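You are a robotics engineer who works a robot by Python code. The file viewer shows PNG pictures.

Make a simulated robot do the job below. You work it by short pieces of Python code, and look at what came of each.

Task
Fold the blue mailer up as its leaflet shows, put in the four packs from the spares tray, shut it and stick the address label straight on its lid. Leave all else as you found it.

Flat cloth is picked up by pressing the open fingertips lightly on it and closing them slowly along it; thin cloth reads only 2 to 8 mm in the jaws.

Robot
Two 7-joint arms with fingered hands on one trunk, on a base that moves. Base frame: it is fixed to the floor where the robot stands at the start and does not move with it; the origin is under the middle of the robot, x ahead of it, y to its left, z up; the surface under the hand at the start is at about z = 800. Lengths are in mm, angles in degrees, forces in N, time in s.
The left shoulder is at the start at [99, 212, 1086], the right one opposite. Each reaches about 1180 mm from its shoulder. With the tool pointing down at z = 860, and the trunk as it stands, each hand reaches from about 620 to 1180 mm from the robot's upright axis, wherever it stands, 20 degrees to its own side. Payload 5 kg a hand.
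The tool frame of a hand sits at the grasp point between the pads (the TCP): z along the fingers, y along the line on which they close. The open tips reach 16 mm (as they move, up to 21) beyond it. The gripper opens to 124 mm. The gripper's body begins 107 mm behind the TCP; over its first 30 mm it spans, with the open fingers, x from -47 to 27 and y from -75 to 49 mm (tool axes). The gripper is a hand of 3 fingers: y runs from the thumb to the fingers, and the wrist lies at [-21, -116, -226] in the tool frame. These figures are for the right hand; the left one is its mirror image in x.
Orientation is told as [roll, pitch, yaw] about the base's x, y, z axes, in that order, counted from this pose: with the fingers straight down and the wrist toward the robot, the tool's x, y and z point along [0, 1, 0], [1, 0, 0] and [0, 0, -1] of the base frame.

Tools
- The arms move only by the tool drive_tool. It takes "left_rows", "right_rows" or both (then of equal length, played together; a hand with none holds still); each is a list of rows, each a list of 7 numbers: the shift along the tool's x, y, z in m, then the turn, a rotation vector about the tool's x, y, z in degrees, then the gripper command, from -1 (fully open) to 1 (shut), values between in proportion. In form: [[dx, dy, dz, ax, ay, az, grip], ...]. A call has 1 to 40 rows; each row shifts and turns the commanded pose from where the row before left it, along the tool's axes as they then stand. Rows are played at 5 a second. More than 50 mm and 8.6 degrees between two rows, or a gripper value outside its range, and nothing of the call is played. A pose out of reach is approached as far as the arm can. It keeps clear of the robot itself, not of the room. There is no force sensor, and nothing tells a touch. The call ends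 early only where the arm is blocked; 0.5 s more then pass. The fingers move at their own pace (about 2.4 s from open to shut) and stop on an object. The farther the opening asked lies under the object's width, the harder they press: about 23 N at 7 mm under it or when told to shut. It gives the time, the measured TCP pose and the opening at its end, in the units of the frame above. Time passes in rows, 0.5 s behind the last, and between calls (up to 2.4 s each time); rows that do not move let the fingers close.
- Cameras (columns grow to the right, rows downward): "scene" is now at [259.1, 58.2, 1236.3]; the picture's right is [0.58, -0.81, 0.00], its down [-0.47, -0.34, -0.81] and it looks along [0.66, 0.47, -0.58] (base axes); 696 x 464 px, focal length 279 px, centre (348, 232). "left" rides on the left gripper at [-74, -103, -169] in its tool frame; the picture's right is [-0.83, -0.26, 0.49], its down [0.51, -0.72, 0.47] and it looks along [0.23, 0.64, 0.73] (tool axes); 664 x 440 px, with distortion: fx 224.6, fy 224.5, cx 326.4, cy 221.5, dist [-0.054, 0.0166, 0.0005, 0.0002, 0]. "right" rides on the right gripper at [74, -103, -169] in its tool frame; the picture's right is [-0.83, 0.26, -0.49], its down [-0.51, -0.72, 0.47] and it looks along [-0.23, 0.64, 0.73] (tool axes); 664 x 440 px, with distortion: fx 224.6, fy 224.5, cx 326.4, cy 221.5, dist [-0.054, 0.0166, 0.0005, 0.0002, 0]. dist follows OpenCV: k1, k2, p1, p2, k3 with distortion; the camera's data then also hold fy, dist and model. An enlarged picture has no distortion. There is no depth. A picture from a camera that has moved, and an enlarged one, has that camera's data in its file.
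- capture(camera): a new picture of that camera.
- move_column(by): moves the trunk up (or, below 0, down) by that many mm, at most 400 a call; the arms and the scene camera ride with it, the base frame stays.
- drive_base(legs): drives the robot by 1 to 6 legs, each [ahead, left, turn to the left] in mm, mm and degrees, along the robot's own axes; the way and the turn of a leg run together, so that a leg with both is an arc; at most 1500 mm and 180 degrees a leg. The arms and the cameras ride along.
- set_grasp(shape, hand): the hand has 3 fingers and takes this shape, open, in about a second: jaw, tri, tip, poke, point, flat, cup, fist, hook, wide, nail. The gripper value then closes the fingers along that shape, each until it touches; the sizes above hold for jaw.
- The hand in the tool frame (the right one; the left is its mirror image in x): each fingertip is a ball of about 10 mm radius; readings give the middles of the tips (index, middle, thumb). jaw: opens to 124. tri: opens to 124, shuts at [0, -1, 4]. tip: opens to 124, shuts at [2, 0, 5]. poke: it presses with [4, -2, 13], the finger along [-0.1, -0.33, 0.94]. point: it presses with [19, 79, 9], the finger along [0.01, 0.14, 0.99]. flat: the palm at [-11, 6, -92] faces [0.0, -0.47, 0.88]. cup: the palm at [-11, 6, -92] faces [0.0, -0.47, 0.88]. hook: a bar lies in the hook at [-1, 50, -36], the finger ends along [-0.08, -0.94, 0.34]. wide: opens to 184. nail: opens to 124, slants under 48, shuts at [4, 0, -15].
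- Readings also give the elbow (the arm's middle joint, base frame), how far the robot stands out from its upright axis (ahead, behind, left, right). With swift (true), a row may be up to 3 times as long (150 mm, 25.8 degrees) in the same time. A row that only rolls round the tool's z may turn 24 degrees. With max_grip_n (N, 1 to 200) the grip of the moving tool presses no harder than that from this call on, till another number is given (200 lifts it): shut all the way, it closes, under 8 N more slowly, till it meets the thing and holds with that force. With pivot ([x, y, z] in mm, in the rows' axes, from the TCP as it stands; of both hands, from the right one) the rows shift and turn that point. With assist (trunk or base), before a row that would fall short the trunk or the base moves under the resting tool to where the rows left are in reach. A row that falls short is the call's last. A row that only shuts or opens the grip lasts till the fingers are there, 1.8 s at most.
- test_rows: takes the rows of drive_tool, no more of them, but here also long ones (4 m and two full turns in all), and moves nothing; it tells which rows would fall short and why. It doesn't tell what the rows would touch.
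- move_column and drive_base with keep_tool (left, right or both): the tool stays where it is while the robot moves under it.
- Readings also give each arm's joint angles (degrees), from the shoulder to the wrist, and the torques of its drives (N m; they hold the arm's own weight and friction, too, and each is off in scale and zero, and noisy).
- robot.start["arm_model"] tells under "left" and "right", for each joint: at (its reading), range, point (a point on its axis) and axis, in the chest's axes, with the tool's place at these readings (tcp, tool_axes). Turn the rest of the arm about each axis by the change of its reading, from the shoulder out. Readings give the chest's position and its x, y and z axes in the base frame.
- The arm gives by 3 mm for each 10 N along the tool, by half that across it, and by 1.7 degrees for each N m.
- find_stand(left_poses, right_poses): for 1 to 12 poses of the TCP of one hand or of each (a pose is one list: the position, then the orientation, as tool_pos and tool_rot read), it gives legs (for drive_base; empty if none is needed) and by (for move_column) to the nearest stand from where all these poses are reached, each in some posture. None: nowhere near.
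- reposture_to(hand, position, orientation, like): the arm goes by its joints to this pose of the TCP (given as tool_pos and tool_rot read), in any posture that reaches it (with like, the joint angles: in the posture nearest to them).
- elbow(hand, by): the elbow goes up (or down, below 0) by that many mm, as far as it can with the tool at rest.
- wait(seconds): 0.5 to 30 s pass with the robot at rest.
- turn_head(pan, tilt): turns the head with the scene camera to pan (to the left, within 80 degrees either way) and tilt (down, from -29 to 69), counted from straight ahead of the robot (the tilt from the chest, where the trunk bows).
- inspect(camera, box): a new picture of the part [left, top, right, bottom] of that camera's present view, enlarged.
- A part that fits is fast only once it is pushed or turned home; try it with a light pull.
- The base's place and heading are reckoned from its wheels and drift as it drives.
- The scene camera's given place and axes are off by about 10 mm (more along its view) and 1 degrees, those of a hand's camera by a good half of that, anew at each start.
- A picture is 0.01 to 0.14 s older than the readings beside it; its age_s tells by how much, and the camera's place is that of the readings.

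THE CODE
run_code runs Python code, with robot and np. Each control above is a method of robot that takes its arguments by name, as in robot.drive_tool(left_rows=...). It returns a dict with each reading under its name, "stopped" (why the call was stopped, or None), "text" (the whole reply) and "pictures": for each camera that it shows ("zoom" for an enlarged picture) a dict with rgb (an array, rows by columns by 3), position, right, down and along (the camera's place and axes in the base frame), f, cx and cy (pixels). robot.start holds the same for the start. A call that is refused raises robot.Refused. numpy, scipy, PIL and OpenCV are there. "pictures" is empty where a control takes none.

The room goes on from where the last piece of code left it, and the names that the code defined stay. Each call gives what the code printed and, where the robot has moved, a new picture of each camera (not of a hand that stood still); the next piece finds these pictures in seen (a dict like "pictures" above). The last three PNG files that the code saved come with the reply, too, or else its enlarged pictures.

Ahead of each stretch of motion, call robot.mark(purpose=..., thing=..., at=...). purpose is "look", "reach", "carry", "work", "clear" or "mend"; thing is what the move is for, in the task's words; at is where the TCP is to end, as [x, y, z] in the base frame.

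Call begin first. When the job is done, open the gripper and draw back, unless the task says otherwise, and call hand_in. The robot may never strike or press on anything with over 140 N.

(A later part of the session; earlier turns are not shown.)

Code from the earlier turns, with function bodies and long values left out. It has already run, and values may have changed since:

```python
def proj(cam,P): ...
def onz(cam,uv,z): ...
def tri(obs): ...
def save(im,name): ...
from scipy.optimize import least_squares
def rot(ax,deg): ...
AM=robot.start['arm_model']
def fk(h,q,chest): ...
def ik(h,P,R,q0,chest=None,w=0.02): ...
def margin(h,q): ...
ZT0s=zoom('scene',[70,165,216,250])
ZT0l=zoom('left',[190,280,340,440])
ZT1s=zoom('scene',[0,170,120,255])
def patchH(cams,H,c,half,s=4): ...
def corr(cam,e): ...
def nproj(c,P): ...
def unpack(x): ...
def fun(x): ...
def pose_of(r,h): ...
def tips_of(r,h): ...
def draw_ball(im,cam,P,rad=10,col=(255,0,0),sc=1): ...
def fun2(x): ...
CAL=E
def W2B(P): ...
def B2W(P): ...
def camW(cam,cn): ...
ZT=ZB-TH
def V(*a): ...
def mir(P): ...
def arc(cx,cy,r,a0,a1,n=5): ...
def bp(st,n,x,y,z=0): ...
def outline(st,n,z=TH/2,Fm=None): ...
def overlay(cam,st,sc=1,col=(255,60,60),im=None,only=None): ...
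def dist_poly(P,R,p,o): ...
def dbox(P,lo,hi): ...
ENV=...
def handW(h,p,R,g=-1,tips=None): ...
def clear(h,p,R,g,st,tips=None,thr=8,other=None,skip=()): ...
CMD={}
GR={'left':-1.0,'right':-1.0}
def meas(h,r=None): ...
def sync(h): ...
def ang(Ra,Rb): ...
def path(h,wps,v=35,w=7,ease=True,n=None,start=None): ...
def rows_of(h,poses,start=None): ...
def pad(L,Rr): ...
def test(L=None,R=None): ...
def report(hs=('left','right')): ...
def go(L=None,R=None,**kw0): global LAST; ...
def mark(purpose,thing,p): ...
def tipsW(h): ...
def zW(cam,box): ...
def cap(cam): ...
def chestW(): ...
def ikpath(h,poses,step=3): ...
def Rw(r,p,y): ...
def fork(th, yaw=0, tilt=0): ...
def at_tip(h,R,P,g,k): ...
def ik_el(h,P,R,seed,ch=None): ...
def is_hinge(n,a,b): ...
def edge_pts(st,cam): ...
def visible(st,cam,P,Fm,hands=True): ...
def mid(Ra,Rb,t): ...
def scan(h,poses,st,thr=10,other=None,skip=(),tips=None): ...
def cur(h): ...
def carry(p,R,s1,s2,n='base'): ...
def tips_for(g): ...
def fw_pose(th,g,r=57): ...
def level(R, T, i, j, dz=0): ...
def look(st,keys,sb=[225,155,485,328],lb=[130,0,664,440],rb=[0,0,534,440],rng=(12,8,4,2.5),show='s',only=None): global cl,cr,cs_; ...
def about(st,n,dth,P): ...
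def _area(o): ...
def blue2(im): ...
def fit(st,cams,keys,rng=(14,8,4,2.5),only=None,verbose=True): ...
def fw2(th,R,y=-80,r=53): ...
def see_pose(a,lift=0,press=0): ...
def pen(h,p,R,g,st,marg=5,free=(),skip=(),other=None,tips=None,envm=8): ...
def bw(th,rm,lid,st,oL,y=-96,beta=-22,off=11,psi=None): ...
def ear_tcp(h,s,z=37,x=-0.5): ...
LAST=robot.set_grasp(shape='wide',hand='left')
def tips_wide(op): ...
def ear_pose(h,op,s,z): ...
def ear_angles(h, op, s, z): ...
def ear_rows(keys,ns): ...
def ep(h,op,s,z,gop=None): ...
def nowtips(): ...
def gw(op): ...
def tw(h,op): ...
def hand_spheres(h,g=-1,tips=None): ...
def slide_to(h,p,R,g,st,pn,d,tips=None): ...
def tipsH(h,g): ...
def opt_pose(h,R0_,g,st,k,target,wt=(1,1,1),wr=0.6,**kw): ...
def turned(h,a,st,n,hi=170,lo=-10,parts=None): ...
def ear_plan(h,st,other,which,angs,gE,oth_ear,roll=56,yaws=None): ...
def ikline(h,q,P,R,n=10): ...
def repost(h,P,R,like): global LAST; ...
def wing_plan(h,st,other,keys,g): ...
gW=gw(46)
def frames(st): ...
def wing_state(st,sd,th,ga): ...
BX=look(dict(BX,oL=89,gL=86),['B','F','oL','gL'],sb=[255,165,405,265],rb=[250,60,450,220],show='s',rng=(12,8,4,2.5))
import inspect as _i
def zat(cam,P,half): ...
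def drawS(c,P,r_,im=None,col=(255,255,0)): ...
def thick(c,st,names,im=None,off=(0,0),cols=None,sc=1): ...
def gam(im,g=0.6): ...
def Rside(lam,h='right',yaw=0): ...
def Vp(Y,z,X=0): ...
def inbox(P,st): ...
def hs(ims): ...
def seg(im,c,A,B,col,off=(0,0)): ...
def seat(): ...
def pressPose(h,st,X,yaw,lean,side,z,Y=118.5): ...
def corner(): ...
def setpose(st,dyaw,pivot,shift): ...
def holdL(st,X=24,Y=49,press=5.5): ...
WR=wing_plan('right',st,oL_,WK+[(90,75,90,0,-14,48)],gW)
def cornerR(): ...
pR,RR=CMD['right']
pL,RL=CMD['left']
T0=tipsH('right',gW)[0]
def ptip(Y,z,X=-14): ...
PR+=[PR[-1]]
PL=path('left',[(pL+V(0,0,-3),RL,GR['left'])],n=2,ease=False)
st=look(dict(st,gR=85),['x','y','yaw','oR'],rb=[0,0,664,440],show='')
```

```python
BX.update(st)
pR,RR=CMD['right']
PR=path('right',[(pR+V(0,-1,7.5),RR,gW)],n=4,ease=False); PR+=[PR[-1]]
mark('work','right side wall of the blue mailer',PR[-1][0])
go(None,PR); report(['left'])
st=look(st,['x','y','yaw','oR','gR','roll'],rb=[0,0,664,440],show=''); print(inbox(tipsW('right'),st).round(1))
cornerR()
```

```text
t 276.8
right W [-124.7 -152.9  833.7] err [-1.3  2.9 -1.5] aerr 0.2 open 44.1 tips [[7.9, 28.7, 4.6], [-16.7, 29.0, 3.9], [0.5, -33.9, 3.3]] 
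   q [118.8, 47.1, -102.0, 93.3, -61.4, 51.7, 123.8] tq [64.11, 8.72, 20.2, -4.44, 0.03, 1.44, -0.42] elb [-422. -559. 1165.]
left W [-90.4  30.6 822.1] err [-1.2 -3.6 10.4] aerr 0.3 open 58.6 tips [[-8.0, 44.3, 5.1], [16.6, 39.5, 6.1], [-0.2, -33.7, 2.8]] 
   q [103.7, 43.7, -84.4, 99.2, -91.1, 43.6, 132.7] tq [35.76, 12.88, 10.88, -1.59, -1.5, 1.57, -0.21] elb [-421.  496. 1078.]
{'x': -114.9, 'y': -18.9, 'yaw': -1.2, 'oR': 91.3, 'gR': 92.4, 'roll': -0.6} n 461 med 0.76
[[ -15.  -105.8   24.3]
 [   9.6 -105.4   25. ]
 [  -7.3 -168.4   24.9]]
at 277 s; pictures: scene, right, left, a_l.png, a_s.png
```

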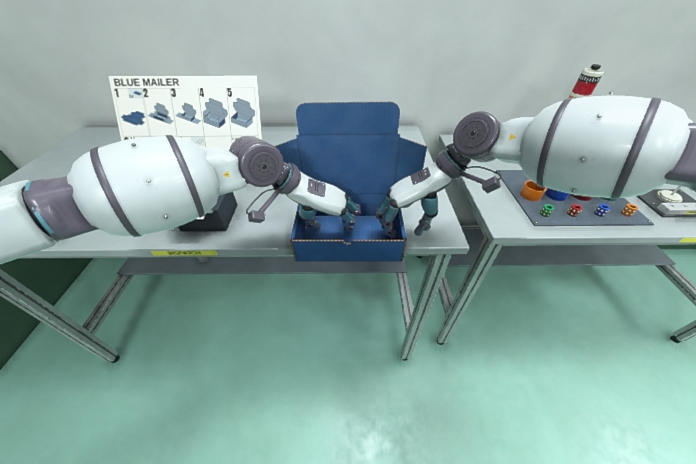

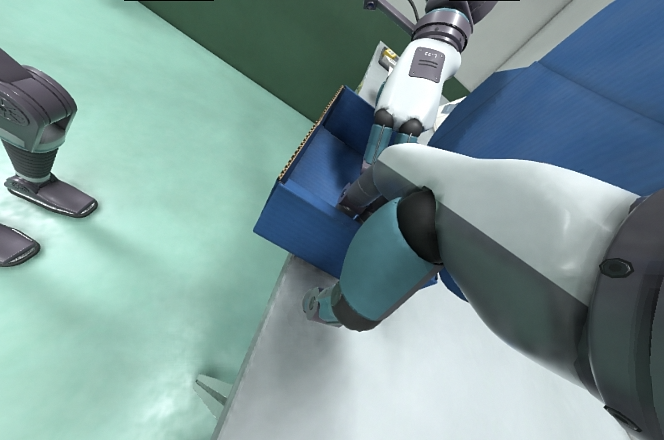

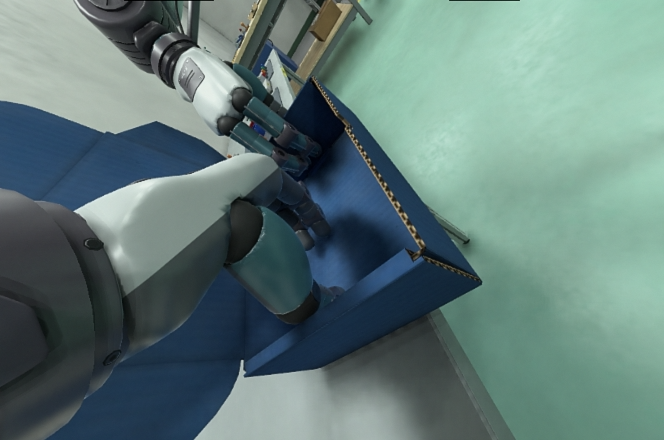

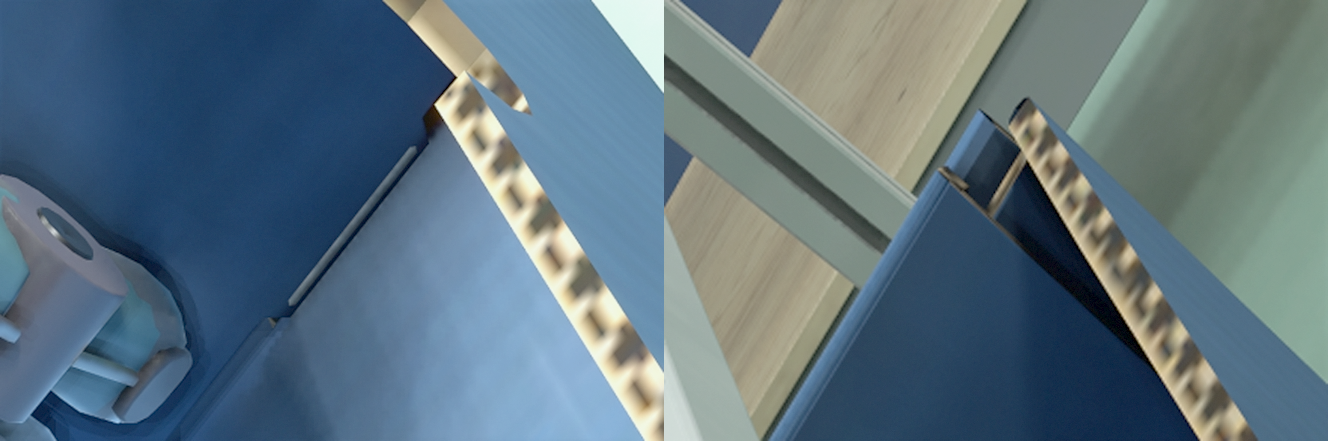

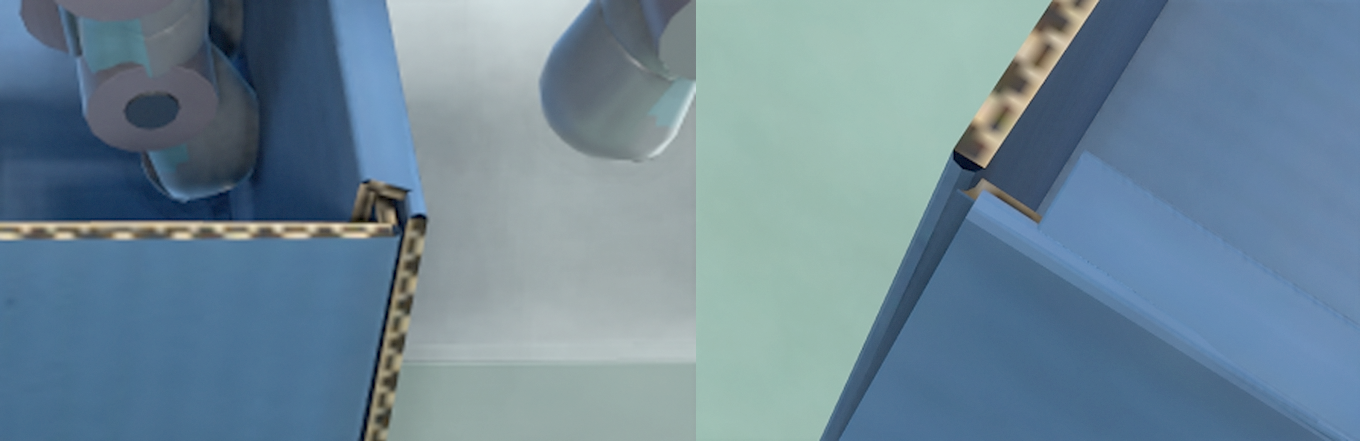

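```python
pR,RR=CMD['right']
PR=path('right',[(pR+V(0,-5,0.5),RR,gW)],n=3,ease=False); PR+=[PR[-1]]
PR+=path('right',[(pR+V(0,-5,-8),RR,gW)],n=3,ease=False,start=PR[-1]); PR+=[PR[-1]]
mark('work','right side wall of the blue mailer',PR[-1][0])
go(None,PR); report(['left'])
st=look(dict(st,gR=90,roll=0),['x','y','yaw','oR'],rb=[0,0,664,440],show=''); print(inbox(tipsW('right'),st).round(1))
cornerR()
```

```text
t 278.6
right W [-124.2 -157.6  831.5] err [-0.8  3.3  4.3] aerr 0.4 open 46.3 tips [[7.5, 31.5, 4.9], [-15.5, 31.4, 5.3], [0.5, -33.9, 3.3]] 
   q [118.2, 47.4, -101.6, 93.0, -61.0, 51.7, 122.8] tq [53.7, 7.47, 15.58, -5.78, -1.01, 0.79, -0.6] elb [-426. -562. 1159.]
left W [-90.7  30.1 820.6] err [-1.6 -4.1  8.9] aerr 1.1 open 59.9 tips [[-8.5, 43.6, 3.3], [15.6, 41.8, 4.2], [0.7, -35.8, 4.4]] 
   q [104.0, 43.5, -84.8, 99.2, -92.2, 43.9, 133.7] tq [38.0, 15.17, 11.4, -0.68, -1.02, 1.74, -0.05] elb [-421.  494. 1075.]
{'x': -114.2, 'y': -18.4, 'yaw': -1.1, 'oR': 90.7} n 438 med 0.73
[[ -14.9 -107.8   23.1]
 [   8.1 -107.8   22.7]
 [  -7.7 -173.2   24.2]]
at 279 s; pictures: scene, right, a_l.png, a_s.png
```

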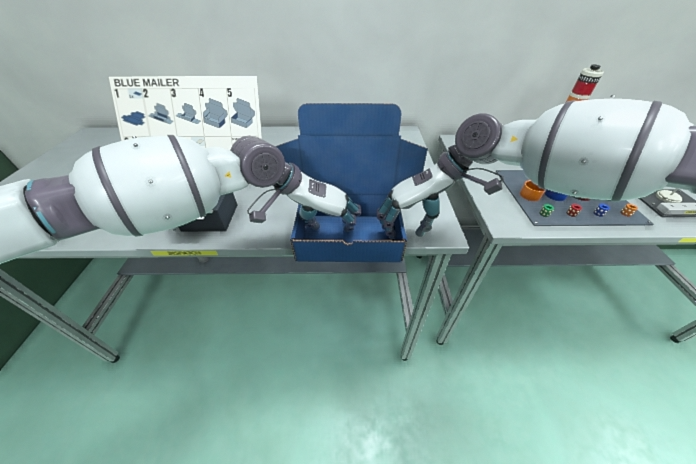

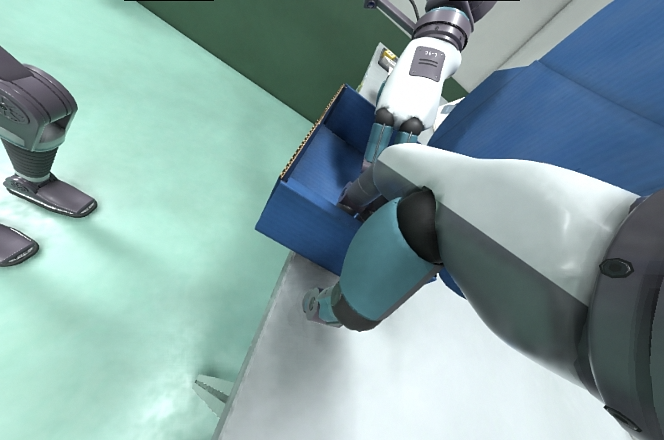

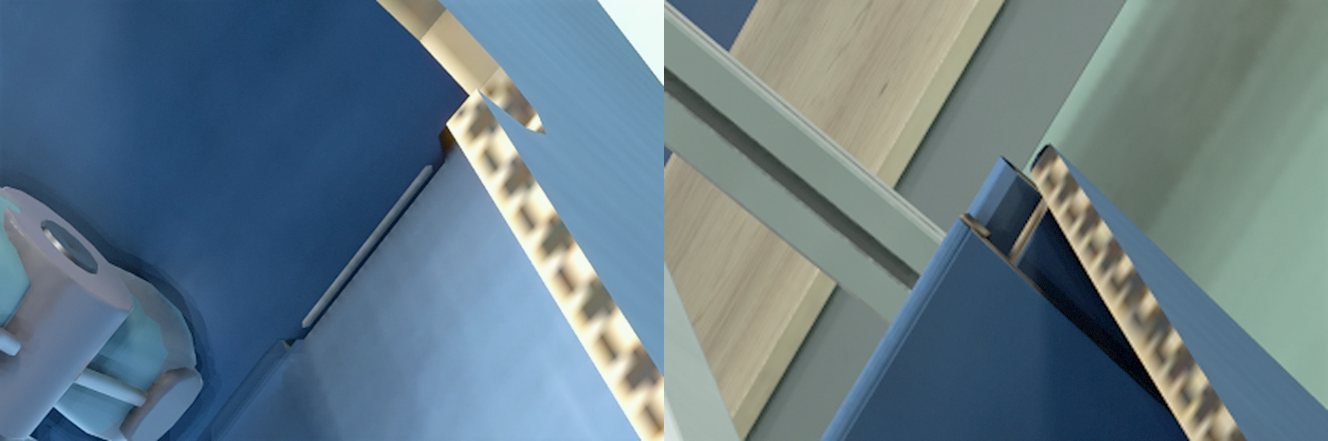

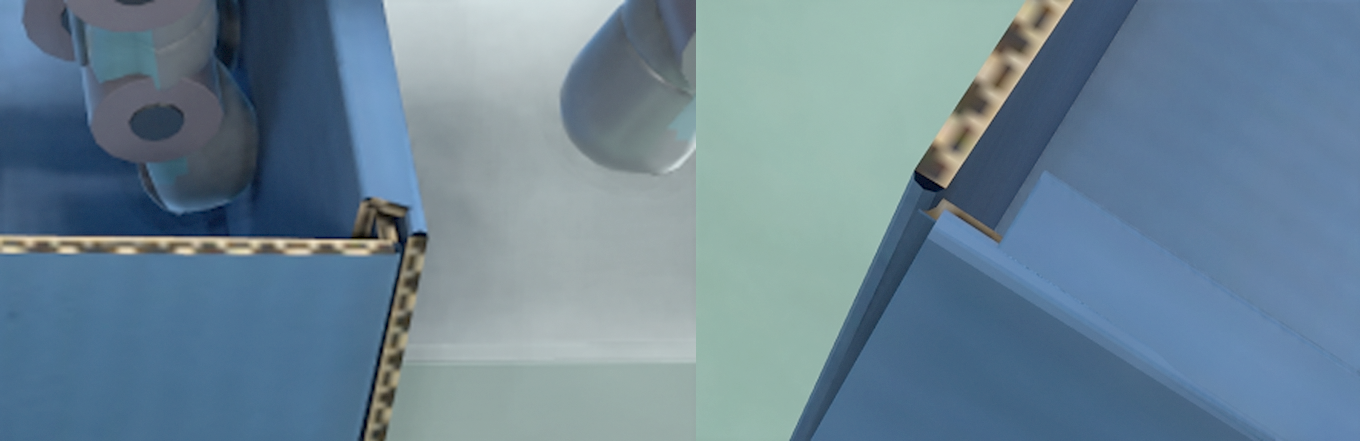

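```python
z1=zat('left',bp(st,'base',-30,-115,3),13); z2=zat('right',bp(st,'base',-34,115,3),13)
z3=zat('scene',bp(st,'base',42,-115,3),20); z4=zat('scene',bp(st,'base',-76,115,68),20)
save(np.vstack([hs([gam(z1['rgb'],0.5),gam(z2['rgb'],0.5)])[:,:1320],hs([gam(z3['rgb'],0.5),gam(z4['rgb'],0.5)])[:,:1320]]),'a.png')
for z,o in ((z1,bp(st,'base',-25.5,-114.3,1.45)),(z2,bp(st,'base',-25.5,114.3,1.45))):
    u0=proj(z,o[None])[0]; print('u0',u0,[(proj(z,(o+d)[None])[0]-u0).round(1) for d in np.eye(3)])
```

```text
u0 [318.54 276.6 ] [array([-6.8,  8.8]), array([2.7, 5.5]), array([-8.3, -5.4])]
u0 [381.32 280.15] [array([7.2, 5.2]), array([ 1.5, -4.3]), array([ 5.1, -6.6])]
at 279 s; pictures: a.png
```

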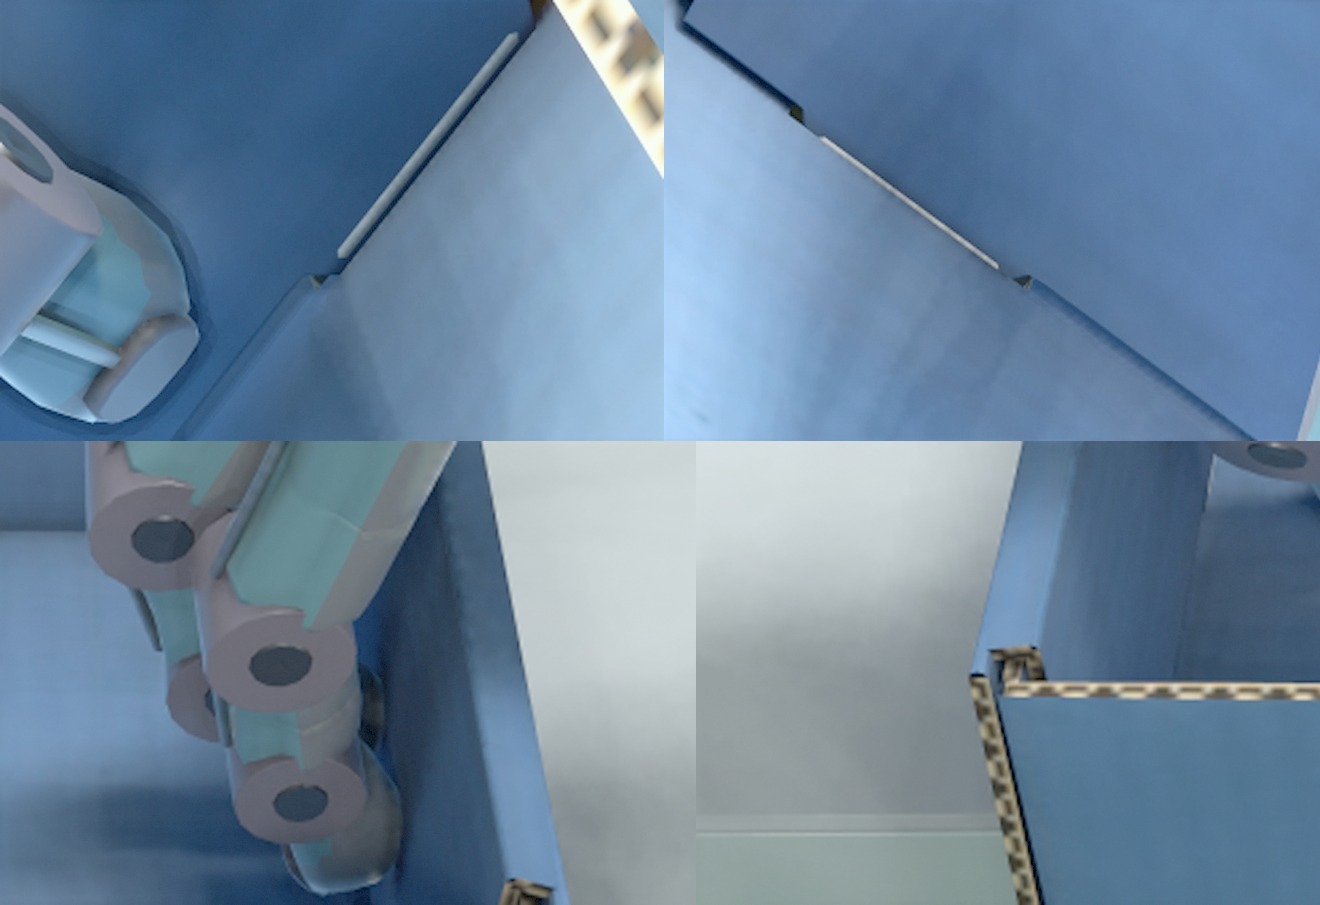

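```python
BX.update(st)
pR,RR=CMD['right']
PR=path('right',[(pR+V(0,-2,6),RR,gW),(pR+V(0,-6.5,7),RR,gW)],n=4,ease=False); PR+=[PR[-1]]
mark('work','right side wall of the blue mailer',PR[-1][0])
go(None,PR); report(['left'])
st=look(st,['x','y','yaw','oR'],rb=[0,0,664,440],show=''); print(inbox(tipsW('right'),st).round(1))
def tabR():
    z1=zat('left',bp(st,'base',-30,-115,3),13); z2=zat('scene',bp(st,'base',-76,-115,68),20)
    save(hs([gam(z1['rgb'],0.5),gam(z2['rgb'])]),'a.png')
tabR()
```

```text
t 280.1
right W [-123.6 -163.   833.8] err [-0.2  4.3 -0.4] aerr 0.3 open 49.0 tips [[9.2, 35.1, 5.0], [-14.7, 34.4, 5.5], [0.5, -33.9, 3.3]] 
   q [118.4, 47.9, -101.5, 93.1, -61.0, 52.2, 122.6] tq [60.05, 10.09, 16.79, -6.7, -1.06, 2.31, -0.12] elb [-428. -564. 1160.]
left W [-90.5  30.1 820.7] err [-1.3 -4.1  9. ] aerr 1.1 open 60.2 tips [[-8.5, 43.6, 3.3], [15.6, 41.8, 4.2], [0.7, -35.8, 4.4]] 
   q [104.0, 43.5, -84.8, 99.3, -92.3, 43.9, 133.9] tq [39.31, 15.22, 11.43, -1.38, -1.39, 1.92, -0.15] elb [-423.  496. 1083.]
{'x': -114.1, 'y': -18.6, 'yaw': -1.0, 'oR': 90.8} n 455 med 0.7
[[ -16.3 -109.5   25.2]
 [   7.6 -110.1   24.7]
 [  -7.4 -178.5   26.7]]
at 280 s; pictures: scene, right, a.png
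```

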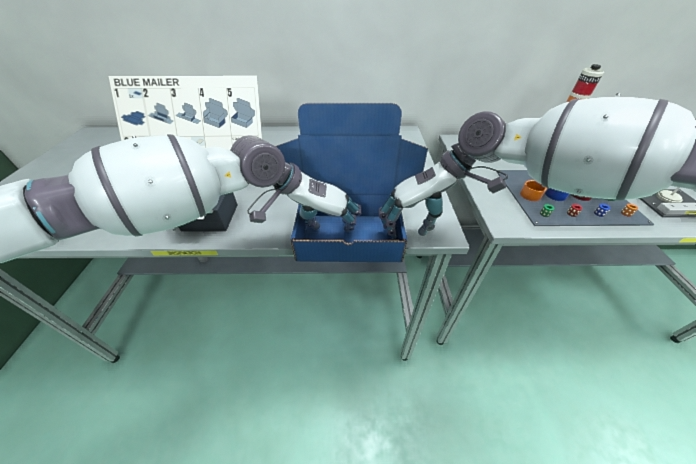

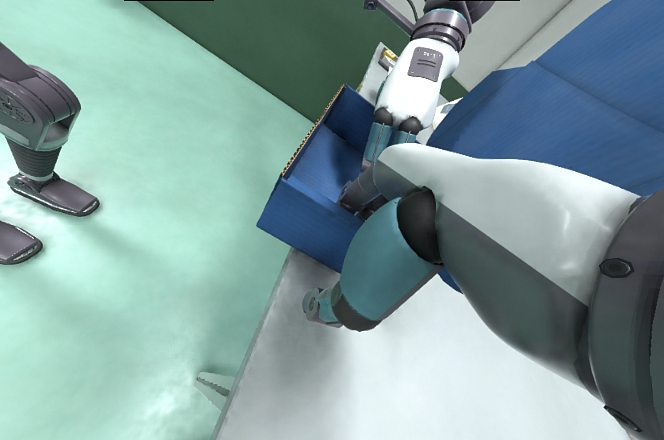

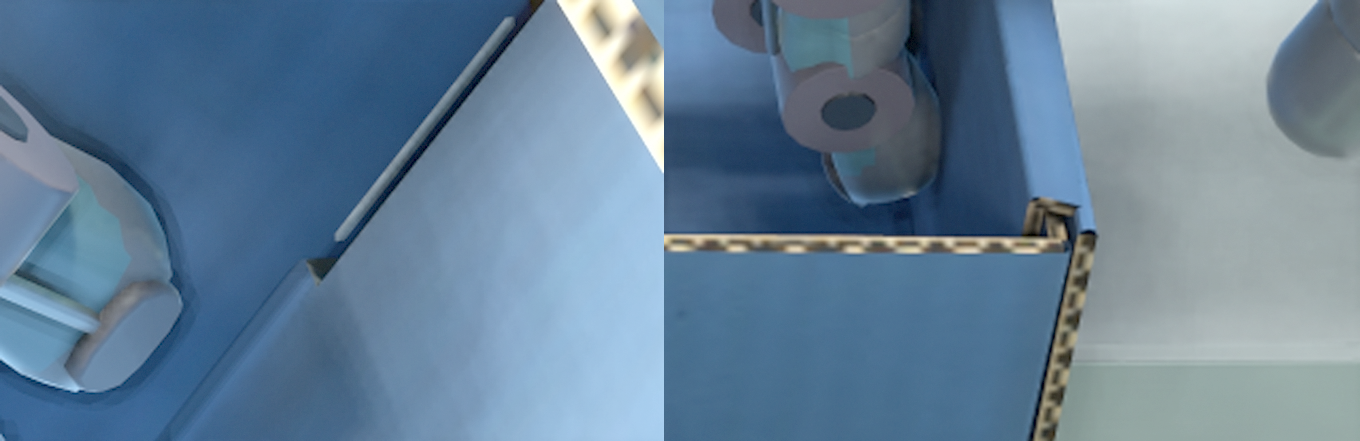

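```python
pR,RR=CMD['right']
PR=path('right',[(pR+V(0,-1,-10),RR,gW)],n=4,ease=False); PR+=[PR[-1]]
mark('work','right side wall of the blue mailer',PR[-1][0])
go(None,PR); report(['left'])
print(inbox(tipsW('right'),st).round(1))
tabR()
```

```text
t 281.5
right W [-123.8 -159.9  829.4] err [-0.5  8.4  5.2] aerr 0.8 open 48.0 tips [[8.1, 32.1, 4.6], [-15.4, 32.7, 3.8], [0.5, -33.9, 3.3]] 
   q [117.8, 47.9, -101.2, 93.0, -60.8, 51.6, 122.0] tq [48.9, 14.47, 10.37, -8.7, -2.34, 4.43, -0.39] elb [-428. -567. 1156.]
left W [-90.5  30.  820.6] err [-1.4 -4.2  8.9] aerr 1.2 open 59.8 tips [[-8.5, 43.6, 3.3], [15.6, 41.8, 4.2], [0.7, -35.8, 4.4]] 
   q [104.1, 43.4, -84.9, 99.2, -92.5, 44.0, 134.1] tq [38.66, 16.42, 10.78, -1.56, -1.36, 2.18, -0.01] elb [-423.  493. 1078.]
[[ -15.4 -109.3   21.5]
 [   8.  -108.7   22.4]
 [  -7.7 -175.3   21.9]]
at 282 s; pictures: scene, right, a.png
```

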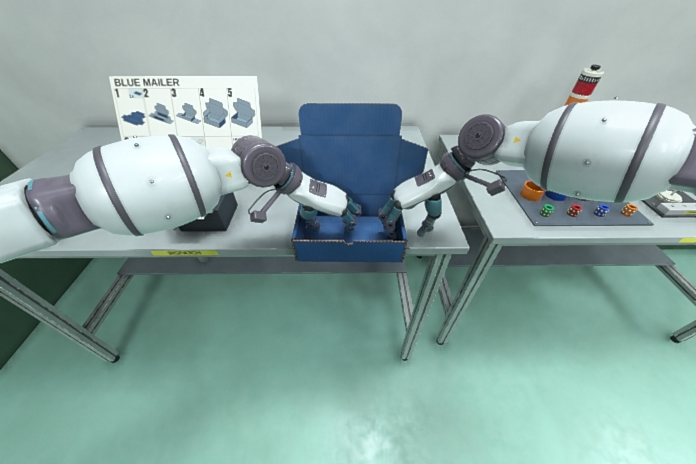

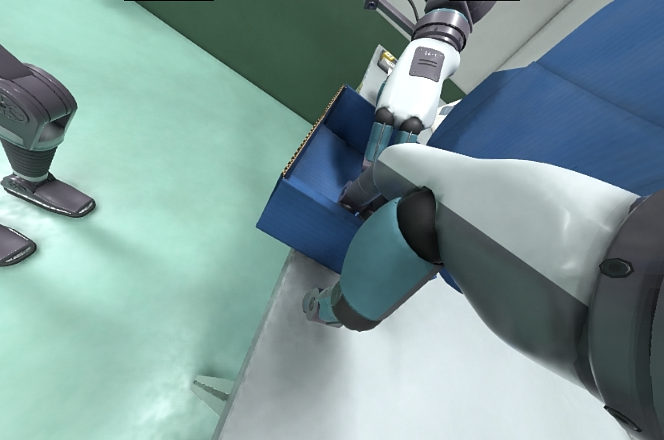

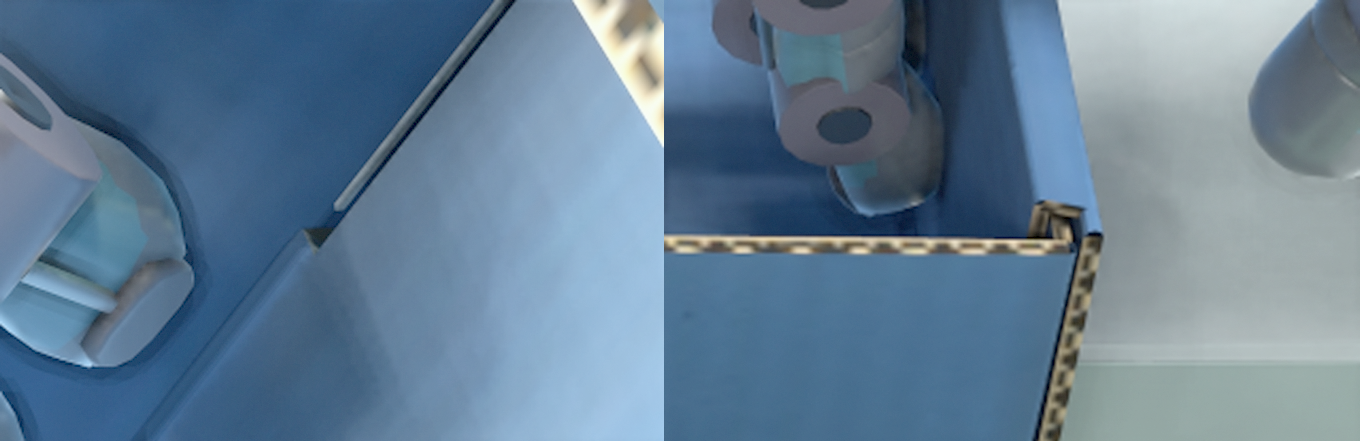

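```python
pR,RR=CMD['right']
PR=path('right',[(pR+V(0,9,-3),RR,gW)],n=5,ease=False); PR+=[PR[-1]]
mark('work','right side wall of the blue mailer',PR[-1][0])
go(None,PR); report(['left'])
print(inbox(tipsW('right'),st).round(1))
tabR()
```

```text
t 283.2
right W [-124.2 -156.6  826.5] err [-0.8  2.7  5.3] aerr 0.5 open 45.1 tips [[8.8, 29.4, 4.9], [-15.0, 30.1, 4.0], [0.5, -33.9, 3.3]] 
   q [117.6, 47.3, -101.4, 92.8, -61.2, 51.4, 122.6] tq [52.52, 7.61, 13.37, -2.67, -0.95, 1.33, -0.22] elb [-427. -558. 1156.]
left W [-90.5  30.  820.6] err [-1.4 -4.2  8.9] aerr 1.1 open 59.8 tips [[-8.5, 43.6, 3.3], [15.6, 41.8, 4.2], [0.7, -35.8, 4.4]] 
   q [104.1, 43.5, -84.8, 99.2, -92.3, 44.0, 133.9] tq [37.42, 14.14, 12.25, -1.56, -0.99, 1.67, -0.05] elb [-425.  495. 1082.]
[[ -16.5 -108.8   18.1]
 [   7.3 -108.    19.1]
 [  -8.2 -172.1   19.2]]
at 283 s; pictures: scene, right, a.png
```

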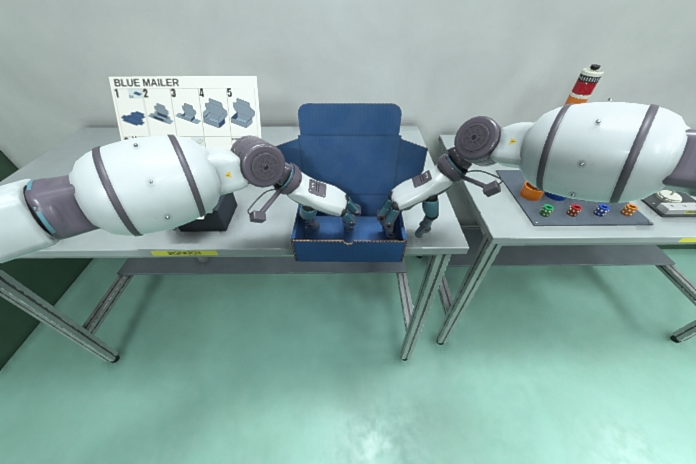

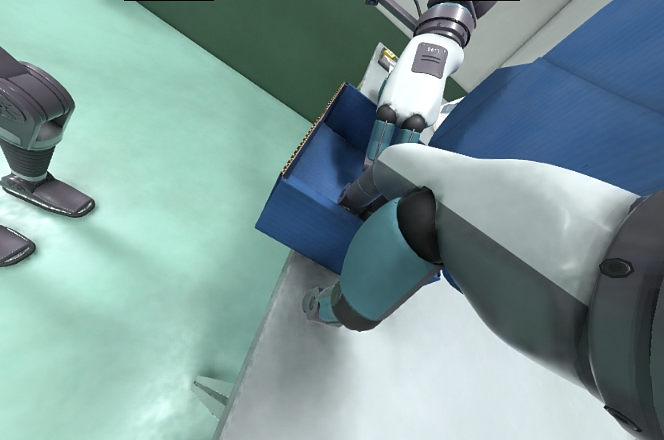

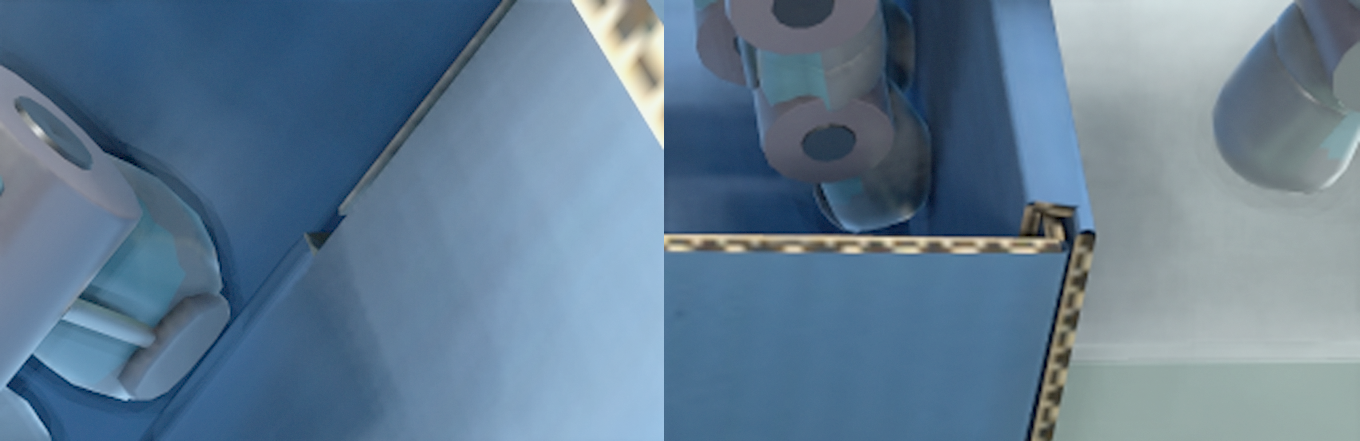

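```python
pR,RR=CMD['right']
PR=path('right',[(pR+V(0,5,-1.5),RR,gW),(pR+V(0,16,3),RR,gW)],n=5,ease=False); PR+=[PR[-1]]
mark('clear','right side wall of the blue mailer',PR[-1][0])
go(None,PR); report(['left'])
st=look(dict(st,dR=-6),['x','y','yaw','oR','oL','F','B','lid'],rb=[0,0,664,440],show=''); print(st,inbox(tipsW('right'),st).round(1))
tabR()
```

```text
t 285.5
right W [-121.9 -143.6  825.8] err [ 1.4 -0.3  1.6] aerr 0.1 open 46.5 tips [[8.4, 32.9, 4.5], [-15.2, 31.8, 5.5], [0.5, -33.9, 3.3]] 
   q [117.8, 46.1, -101.7, 92.8, -62.1, 50.9, 124.3] tq [58.26, 1.72, 19.4, 0.78, 0.84, -1.2, -0.36] elb [-418. -554. 1157.]
left W [-90.6  32.6 820.9] err [-1.5 -1.6  9.2] aerr 0.8 open 61.0 tips [[-8.0, 42.9, 3.7], [15.6, 41.8, 4.2], [0.5, -38.8, 3.8]] 
   q [103.8, 43.7, -84.5, 99.1, -91.5, 43.8, 132.7] tq [38.08, 9.65, 11.52, 1.81, -0.41, 0.96, 0.02] elb [-422.  498. 1075.]
{'x': -114.5, 'y': -15.4, 'yaw': -1.3, 'oR': 90.9, 'oL': 91.4, 'F': 87.3, 'B': 85.0, 'lid': 3.6} n 455 med 0.57
{'x': -114.5, 'y': -15.4, 'yaw': -1.3, 'F': 87.3, 'B': 85.0, 'lid': 3.6, 'eFL': 91, 'eFR': 93.7, 'eBL': 91, 'eBR': 94.3, 'oL': 91.4, 'roll': 0, 'gL': 90, 'dL': -5, 'oR': 90.9, 'gR': 90, 'dR': -6} [[ -13.1  -95.5   17.6]
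 [  10.5  -96.5   16.7]
 [  -4.9 -162.2   18.7]]
at 285 s; pictures: scene, right, a.png
```

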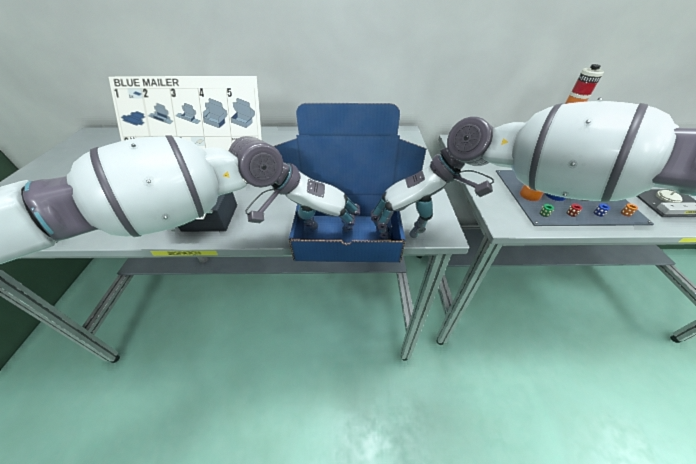

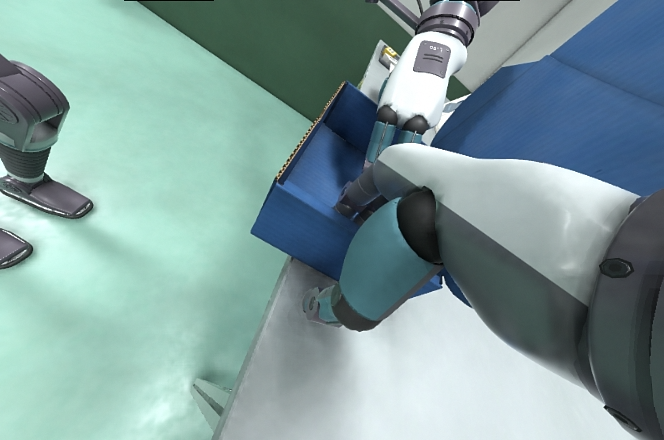

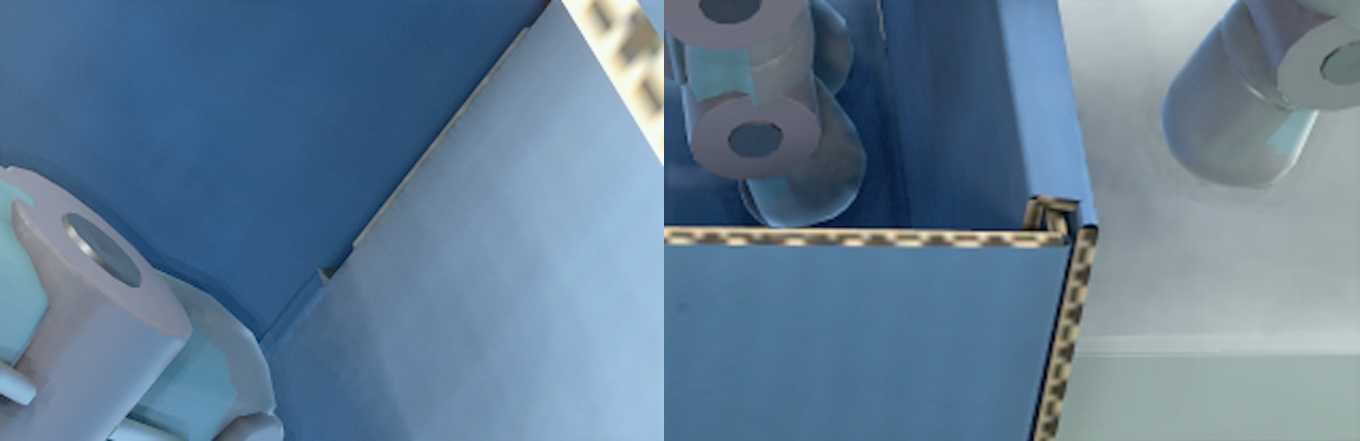

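```python
st.update(B=87.5,lid=0); BX.update(st)
for z in (ZT0s,ZT0l,ZT1s): print(z['rgb'].shape,np.round(z['position']),round(z['f']),np.round(z['along'],2))
save(ZT0s['rgb'],'a.png'); save(ZT0l['rgb'],'b.png'); save(ZT1s['rgb'],'c.png')
print(CAL)
```

```text
(464, 696, 3) [ 259.   58. 1236.] 1332 [ 0.66  0.47 -0.58]
(441, 664, 3) [ 355.  574. 1203.] 584 [ 0.64  0.23 -0.73]
(464, 696, 3) [ 122.    3. 1320.] 1525 [ 0.69  0.16 -0.71]
{'scene': array([-5.34,  4.87, 18.56,  0.31,  0.24,  0.44]), 'left': array([-1.07,  0.75, -9.99,  0.12, -0.66, -0.29]), 'right': array([2.18, 4.64, 1.9 , 0.73, 0.56, 0.21])}
at 285 s; pictures: a.png, b.png, c.png
```

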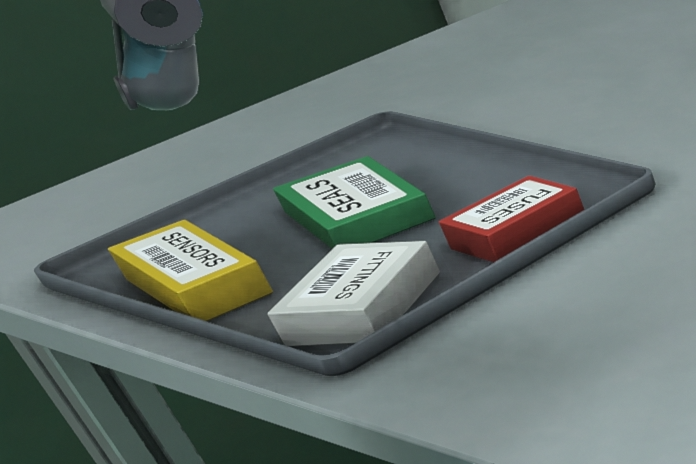

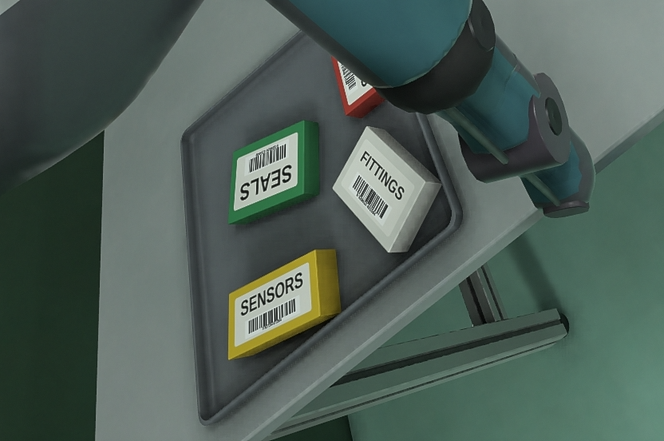

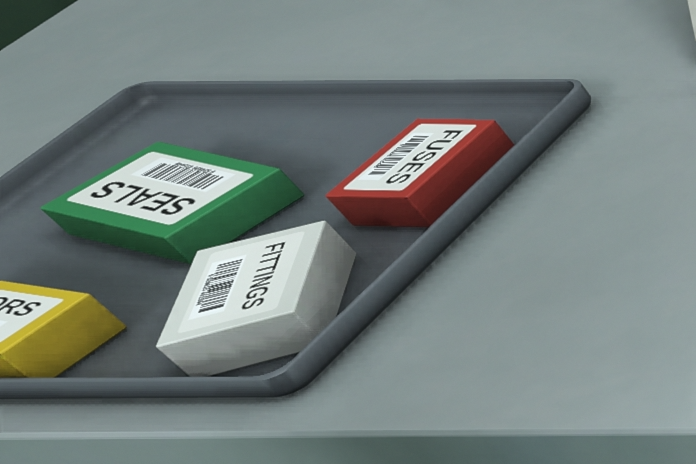

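```python
C0,C1,C2=camW(ZT0s,'scene'),camW(ZT0l,'left'),camW(ZT1s,'scene')
OB={'yellow':[(C0,[(108,248),(188,220),(256,261),(178,291)],[(196,322),(272,291)]),(C1,[(229,293),(316,249),(320,315),(228,361)],[(334,250),(340,313)])],
'green':[(C0,[(273,187),(367,155),(423,194),(325,229)],[(435,217)]),(C1,[(232,152),(303,120),(304,188),(229,224)],[(318,122),(319,195)]),(C2,[(41,209),(157,142),(280,168),(164,240)],[(304,196)])],
'red':[(C0,[(438,222),(531,176),(576,186),(487,234)],[(584,209)]),(C2,[(326,194),(416,120),(496,120),(407,197)],[(513,146),(425,227),(351,225)])],
'white':[(C0,[(268,314),(335,245),(426,241),(365,311)],[(283,345),(439,272)]),(C1,[(368,126),(425,181),(388,252),(332,188)],[(383,129),(442,184),(405,252)]),(C2,[(156,346),(197,251),(325,221),(292,313)],[(356,255)])]}
ZTR=ZT+2.5
def pcorn(k,z0=None):
    x,y,yaw,L,W_,H=k[:6]; z0=ZTR if z0 is None else z0
    c=np.array([[a*L/2,b*W_/2,0] for a,b in ((1,1),(1,-1),(-1,-1),(-1,1))])@rot('z',yaw).T+V(x,y,z0)
    return c+V(0,0,H),c
def fitpack(obs,k0,free=range(6),z0=None):
    free=list(free)
    def full(x): k=np.array(k0,float); k[free]=x; return k
    def f(x):
        t,b=pcorn(full(x),z0); r=[]
        for c,ut,ub in obs:
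            sc=np.linalg.norm(t.mean(0)-c['position'])/c['f']
            for P,us in ((t,ut),(b,ub)):
                uv=proj(c,P)
                for u in us: d=uv-u; r+=list(d[np.argmin((d**2).sum(1))]*sc)
        return np.array(r)
    s=least_squares(f,np.array(k0,float)[free]); return full(s.x),np.sqrt(np.mean(s.fun**2))
PK={}
for n,obs in OB.items():
    for ob in obs:
        P=np.array([onz(ob[0],u,ZTR+22) for u in ob[1]]); c=P.mean(0); e1=(P[1]-P[0]+P[2]-P[3])/2; e2=(P[3]-P[0]+P[2]-P[1])/2
        if np.linalg.norm(e1)<np.linalg.norm(e2): e1,e2=e2,e1
        k0=[c[0],c[1],(np.degrees(np.arctan2(e1[1],e1[0]))+90)%180-90,np.linalg.norm(e1),np.linalg.norm(e2),22]
        k,e=fitpack([ob],k0); print(n,k.round(1),round(e,2))
    k,e=fitpack(obs,k); PK[n]=k; print('  all',k.round(1),round(e,2))
for u in [(36,268),(385,112),(652,172),(332,363)]: print(onz(C0,u,ZT+14).round())
print(tri([(C0,(332,360)),(C2,(280,378))]),tri([(C0,(650,170)),(C2,(577,82))]), onz(C0,(335,377),ZT),onz(C2,(285,397),ZT))
```

```text
yellow [-100.5  868.6   79.2   86.4   39.6   20.3] 0.62
yellow [-100.2  863.7   79.5   88.5   40.    19.4] 0.56
  all [-101.9  862.7   79.5   85.8   39.5   22.2] 2.09
green [ -7.7 858.4  73.5  84.3  55.4  17. ] 0.38
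green [ -7.  851.6  75.2  83.   54.9  17.4] 1.32
green [ -7.2 853.1  74.1  82.8  55.5  17.3] 0.66
  all [ -9.3 850.7  74.7  81.4  54.8  19.2] 2.25
red [ 18.2 751.   -1.   65.2  39.7  16.2] 0.52
red [ 17.5 745.   -1.9  64.   40.6  17.3] 1.36
  all [ 16.4 744.9  -1.2  64.2  39.8  18.1] 1.97
white [-81.2 756.8  27.3  71.6  50.2  20.2] 0.54
white [-80.1 751.6  26.3  71.4  50.1  19.7] 0.4
white [-80.6 752.1  26.5  71.3  49.2  21.7] 0.35
  all [-81.7 751.6  26.7  71.1  49.7  22. ] 1.79
[-134.  951.  816.]
[ 89. 953. 816.]
[ 89. 709. 816.]
[-135.  703.  816.]
(array([-138.29,  695.62,  821.81]), [np.float64(0.2716614426676616), np.float64(0.27166144266741626)]) (array([ 77.72, 694.93, 826.02]), [np.float64(0.10124893552064185), np.float64(0.10124893552047376)]) [-132.46  713.54  802.27] [-131.69  712.8   802.27]
at 285 s; pictures: none, as the robot has not moved
```

```python
PK={'yellow':np.array([-100.5,865.5,79.4,87,40,20]),'green':np.array([-7.3,854,74.3,83.5,55.3,17.3]),'red':np.array([18,747.5,-1.5,64.5,40,17]),'white':np.array([-80.6,753.5,26.6,71.4,50,20.3])}
ENV['disp']; LEAN=6
def Rg(yaw,lean=LEAN): return Rw(0,0,yaw)@rot('y',lean)
print(Rg(-90)[:,2], chestW()[0] if isinstance(chestW(),tuple) else chestW())
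def gpose(k,op,z0=None,dz=11.5,lat=0,lean=LEAN):
    R=Rg(k[2],lean); T=tipsH('left',gw(op)); c=(T[2]*0.5+(T[0]+T[1])/4); c[1]=0
    p=V(k[0],k[1],0)-R@c+R[:,0]*lat; p[2]=(ZTR if z0 is None else z0)+dz-(T@R.T)[:,2].min()
    return p,R,gw(op)
stB=dict(st,x=-45,y=-15,yaw=-1)
q=np.array(LAST['left_joint angles']); ch=chestW(); print(fk('left',q,ch)[2][0].round())
print(AM['left'] if False else [j['range'] for j in robot.start['arm_model']['left']['joints']] if 'joints' in robot.start['arm_model']['left'] else robot.start['arm_model']['left'].keys())
for n,k in PK.items():
    a=gpose(k,k[3]+14)
    start=(V(-60,20,960),Rg(-90),a[2])
    P=path('left',[(V(-120,350,990),mid(start[1],a[1],0.5),a[2]),(a[0]+V(0,0,70),a[1],a[2]),a],start=start,v=45,w=8)
    qq=q.copy(); out=[]
    for b in [start]+P: qq,e=ik('left',b[0],b[1],qq,ch); out.append((e,margin('left',qq)))
    print(n,len(P),qq.round(),'emax',round(max(o[0] for o in out),1),'mmin',round(min(o[1] for o in out)))
```

```text
[ 0.1   0.   -0.99] [-795.53  -22.97 1194.9 ]
[-779.  105. 1185.]
dict_keys(['at', 'range', 'point', 'axis', 'slides', 'tcp', 'tool_axes', 'ax', 'pt'])
yellow 26 [ 109.   50. -146.    3.  -14.   51.  171.] emax 151.0 mmin 1
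green 26 [ 109.   45. -146.    3.  -12.   41.  171.] emax 134.0 mmin 1
red 21 [105.  57. -79.  39. -83.  46. 153.] emax 0.0 mmin 8
white 21 [ 138.   63. -146.   55.  -49.   30.  171.] emax 59.9 mmin 1
at 285 s; pictures: none, as the robot has not moved
```

```python
pR,RR=CMD['right']; pL,RL=CMD['left']
mR=meas('right')[0]
PR=path('right',[(pR+V(0,12,14),RR,gw(54)),(pR+V(-3,10,72),RR,gw(54)),(pR+V(-40,-40,112),RR,gw(54)),(V(-265,-340,965),rot('z',-25)@RR,gw(54))],v=32,w=7)
tm=tipsW('left')[1]; dX=bp(st,'base',68.8,0,0)[0]-tm[0]; print(dX)
q0=pL+V(0,-3,13); q1=q0+V(dX-3,0,0); q2=q1+V(57,0,0)
stB=dict(st,x=st['x']+54)
PL=[(pL+V(0,0,6),RL,GR['left'])]+path('left',[(q0,RL,None),(q1,RL,None)],n=4,start=(pL+V(0,0,6),RL,GR['left']))
PL+=path('left',[(q2,RL,None)],v=13,start=PL[-1]); nP=len(PL)
RLu=rot('z',20)@RL
PL+=path('left',[(q2+V(-22,-4,18),RL,None),(q2+V(-50,-6,85),RL,gw(70)),(V(-190,70,975),RLu,gw(85))],v=32,start=PL[-1])
print(len(PL),len(PR))
for i,a in enumerate(PL):
    s_=dict(st,x=st['x']+np.clip(a[0][0]-q1[0]-3,0,54)) if i<nP else stB
    c=clear('left',*a,s_,thr=8,other=handW('right',*PR[min(i,len(PR)-1)]))
    if c: print('L',i,c)
    if i<len(PR):
        c=clear('right',*PR[i],s_,thr=8)
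        if c: print('R',i,c)
test(PL,PR)
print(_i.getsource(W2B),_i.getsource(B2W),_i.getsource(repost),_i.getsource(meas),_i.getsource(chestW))
```

```text
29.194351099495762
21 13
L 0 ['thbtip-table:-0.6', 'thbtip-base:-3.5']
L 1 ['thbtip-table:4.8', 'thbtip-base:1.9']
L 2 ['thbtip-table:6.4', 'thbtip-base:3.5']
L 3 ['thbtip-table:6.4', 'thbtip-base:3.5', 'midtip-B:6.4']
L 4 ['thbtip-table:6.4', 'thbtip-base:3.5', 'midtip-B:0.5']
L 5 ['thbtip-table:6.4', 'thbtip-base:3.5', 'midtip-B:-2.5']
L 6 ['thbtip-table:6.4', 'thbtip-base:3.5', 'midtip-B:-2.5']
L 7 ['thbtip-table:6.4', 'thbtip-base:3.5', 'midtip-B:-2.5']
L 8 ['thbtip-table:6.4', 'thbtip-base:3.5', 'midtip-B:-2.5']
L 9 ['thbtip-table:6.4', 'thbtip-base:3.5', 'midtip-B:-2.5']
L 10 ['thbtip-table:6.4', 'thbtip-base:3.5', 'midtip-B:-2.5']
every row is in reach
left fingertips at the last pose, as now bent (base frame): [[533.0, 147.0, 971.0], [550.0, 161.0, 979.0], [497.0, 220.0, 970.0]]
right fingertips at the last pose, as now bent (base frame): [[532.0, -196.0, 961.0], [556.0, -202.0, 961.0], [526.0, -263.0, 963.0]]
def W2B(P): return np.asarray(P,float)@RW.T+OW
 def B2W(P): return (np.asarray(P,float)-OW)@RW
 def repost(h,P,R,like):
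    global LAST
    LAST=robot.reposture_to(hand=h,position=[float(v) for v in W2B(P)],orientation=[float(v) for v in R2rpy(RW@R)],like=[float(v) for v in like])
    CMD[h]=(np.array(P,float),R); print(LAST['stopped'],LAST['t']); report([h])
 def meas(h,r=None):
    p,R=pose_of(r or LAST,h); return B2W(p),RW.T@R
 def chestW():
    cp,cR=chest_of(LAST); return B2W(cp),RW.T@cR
at 285 s; pictures: scene
```

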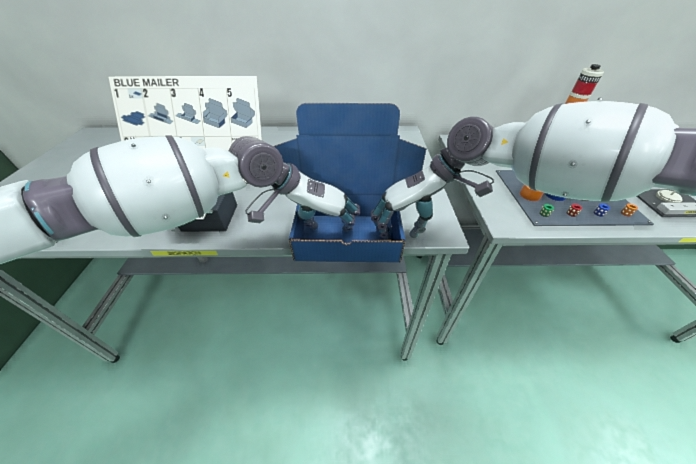

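```python
mark('carry','blue mailer',q2)
go(PL,PR)
st=look(stB,['x','y','yaw','F','B','lid','tuck','flL','flR'],sb=[235,85,480,290],rb=[0,0,664,440],lb=[0,0,664,440],rng=(16,10,6,3),show='s'); print(st)
```

```text
t 290.8
left W [-189.5   70.5  976.6] err [0.5 0.5 1.6] aerr 0.4 open 85.3 tips [[-8.5, 52.4, 4.8], [16.3, 52.2, 5.0], [0.6, -53.1, 3.4]] 
   q [100.2, 52.9, -64.6, 124.0, -110.3, 62.9, 171.9] tq [40.56, 6.6, 18.57, 3.44, -0.24, -0.83, 0.35] elb [-480.  553. 1088.]
right W [-264.  -339.   966.6] err [1.  1.  1.6] aerr 0.2 open 53.4 tips [[9.5, 36.6, 5.0], [-16.0, 37.0, 4.5], [-0.4, -38.0, 3.4]] 
   q [132.2, 80.9, -101.3, 119.5, -70.8, 55.9, 148.9] tq [32.82, -2.31, 18.32, -0.51, 0.4, -1.59, -0.25] elb [-666. -699. 1200.]
{'x': -62.5, 'y': -12.5, 'yaw': -4.1, 'F': 87.4, 'B': 85.0, 'lid': 3.0, 'tuck': -3.0, 'flL': -1.7, 'flR': -5.0} n 643 med 0.7
{'x': -62.5, 'y': -12.5, 'yaw': -4.1, 'F': 87.4, 'B': 85.0, 'lid': 3.0, 'eFL': 91, 'eFR': 93.7, 'eBL': 91, 'eBR': 94.3, 'oL': 91.4, 'roll': 0, 'gL': 90, 'dL': -5, 'oR': 90.9, 'gR': 90, 'dR': -6, 'tuck': -3.0, 'flL': -1.7, 'flR': -5.0}
at 291 s; pictures: scene, right, left, v_s.png
```

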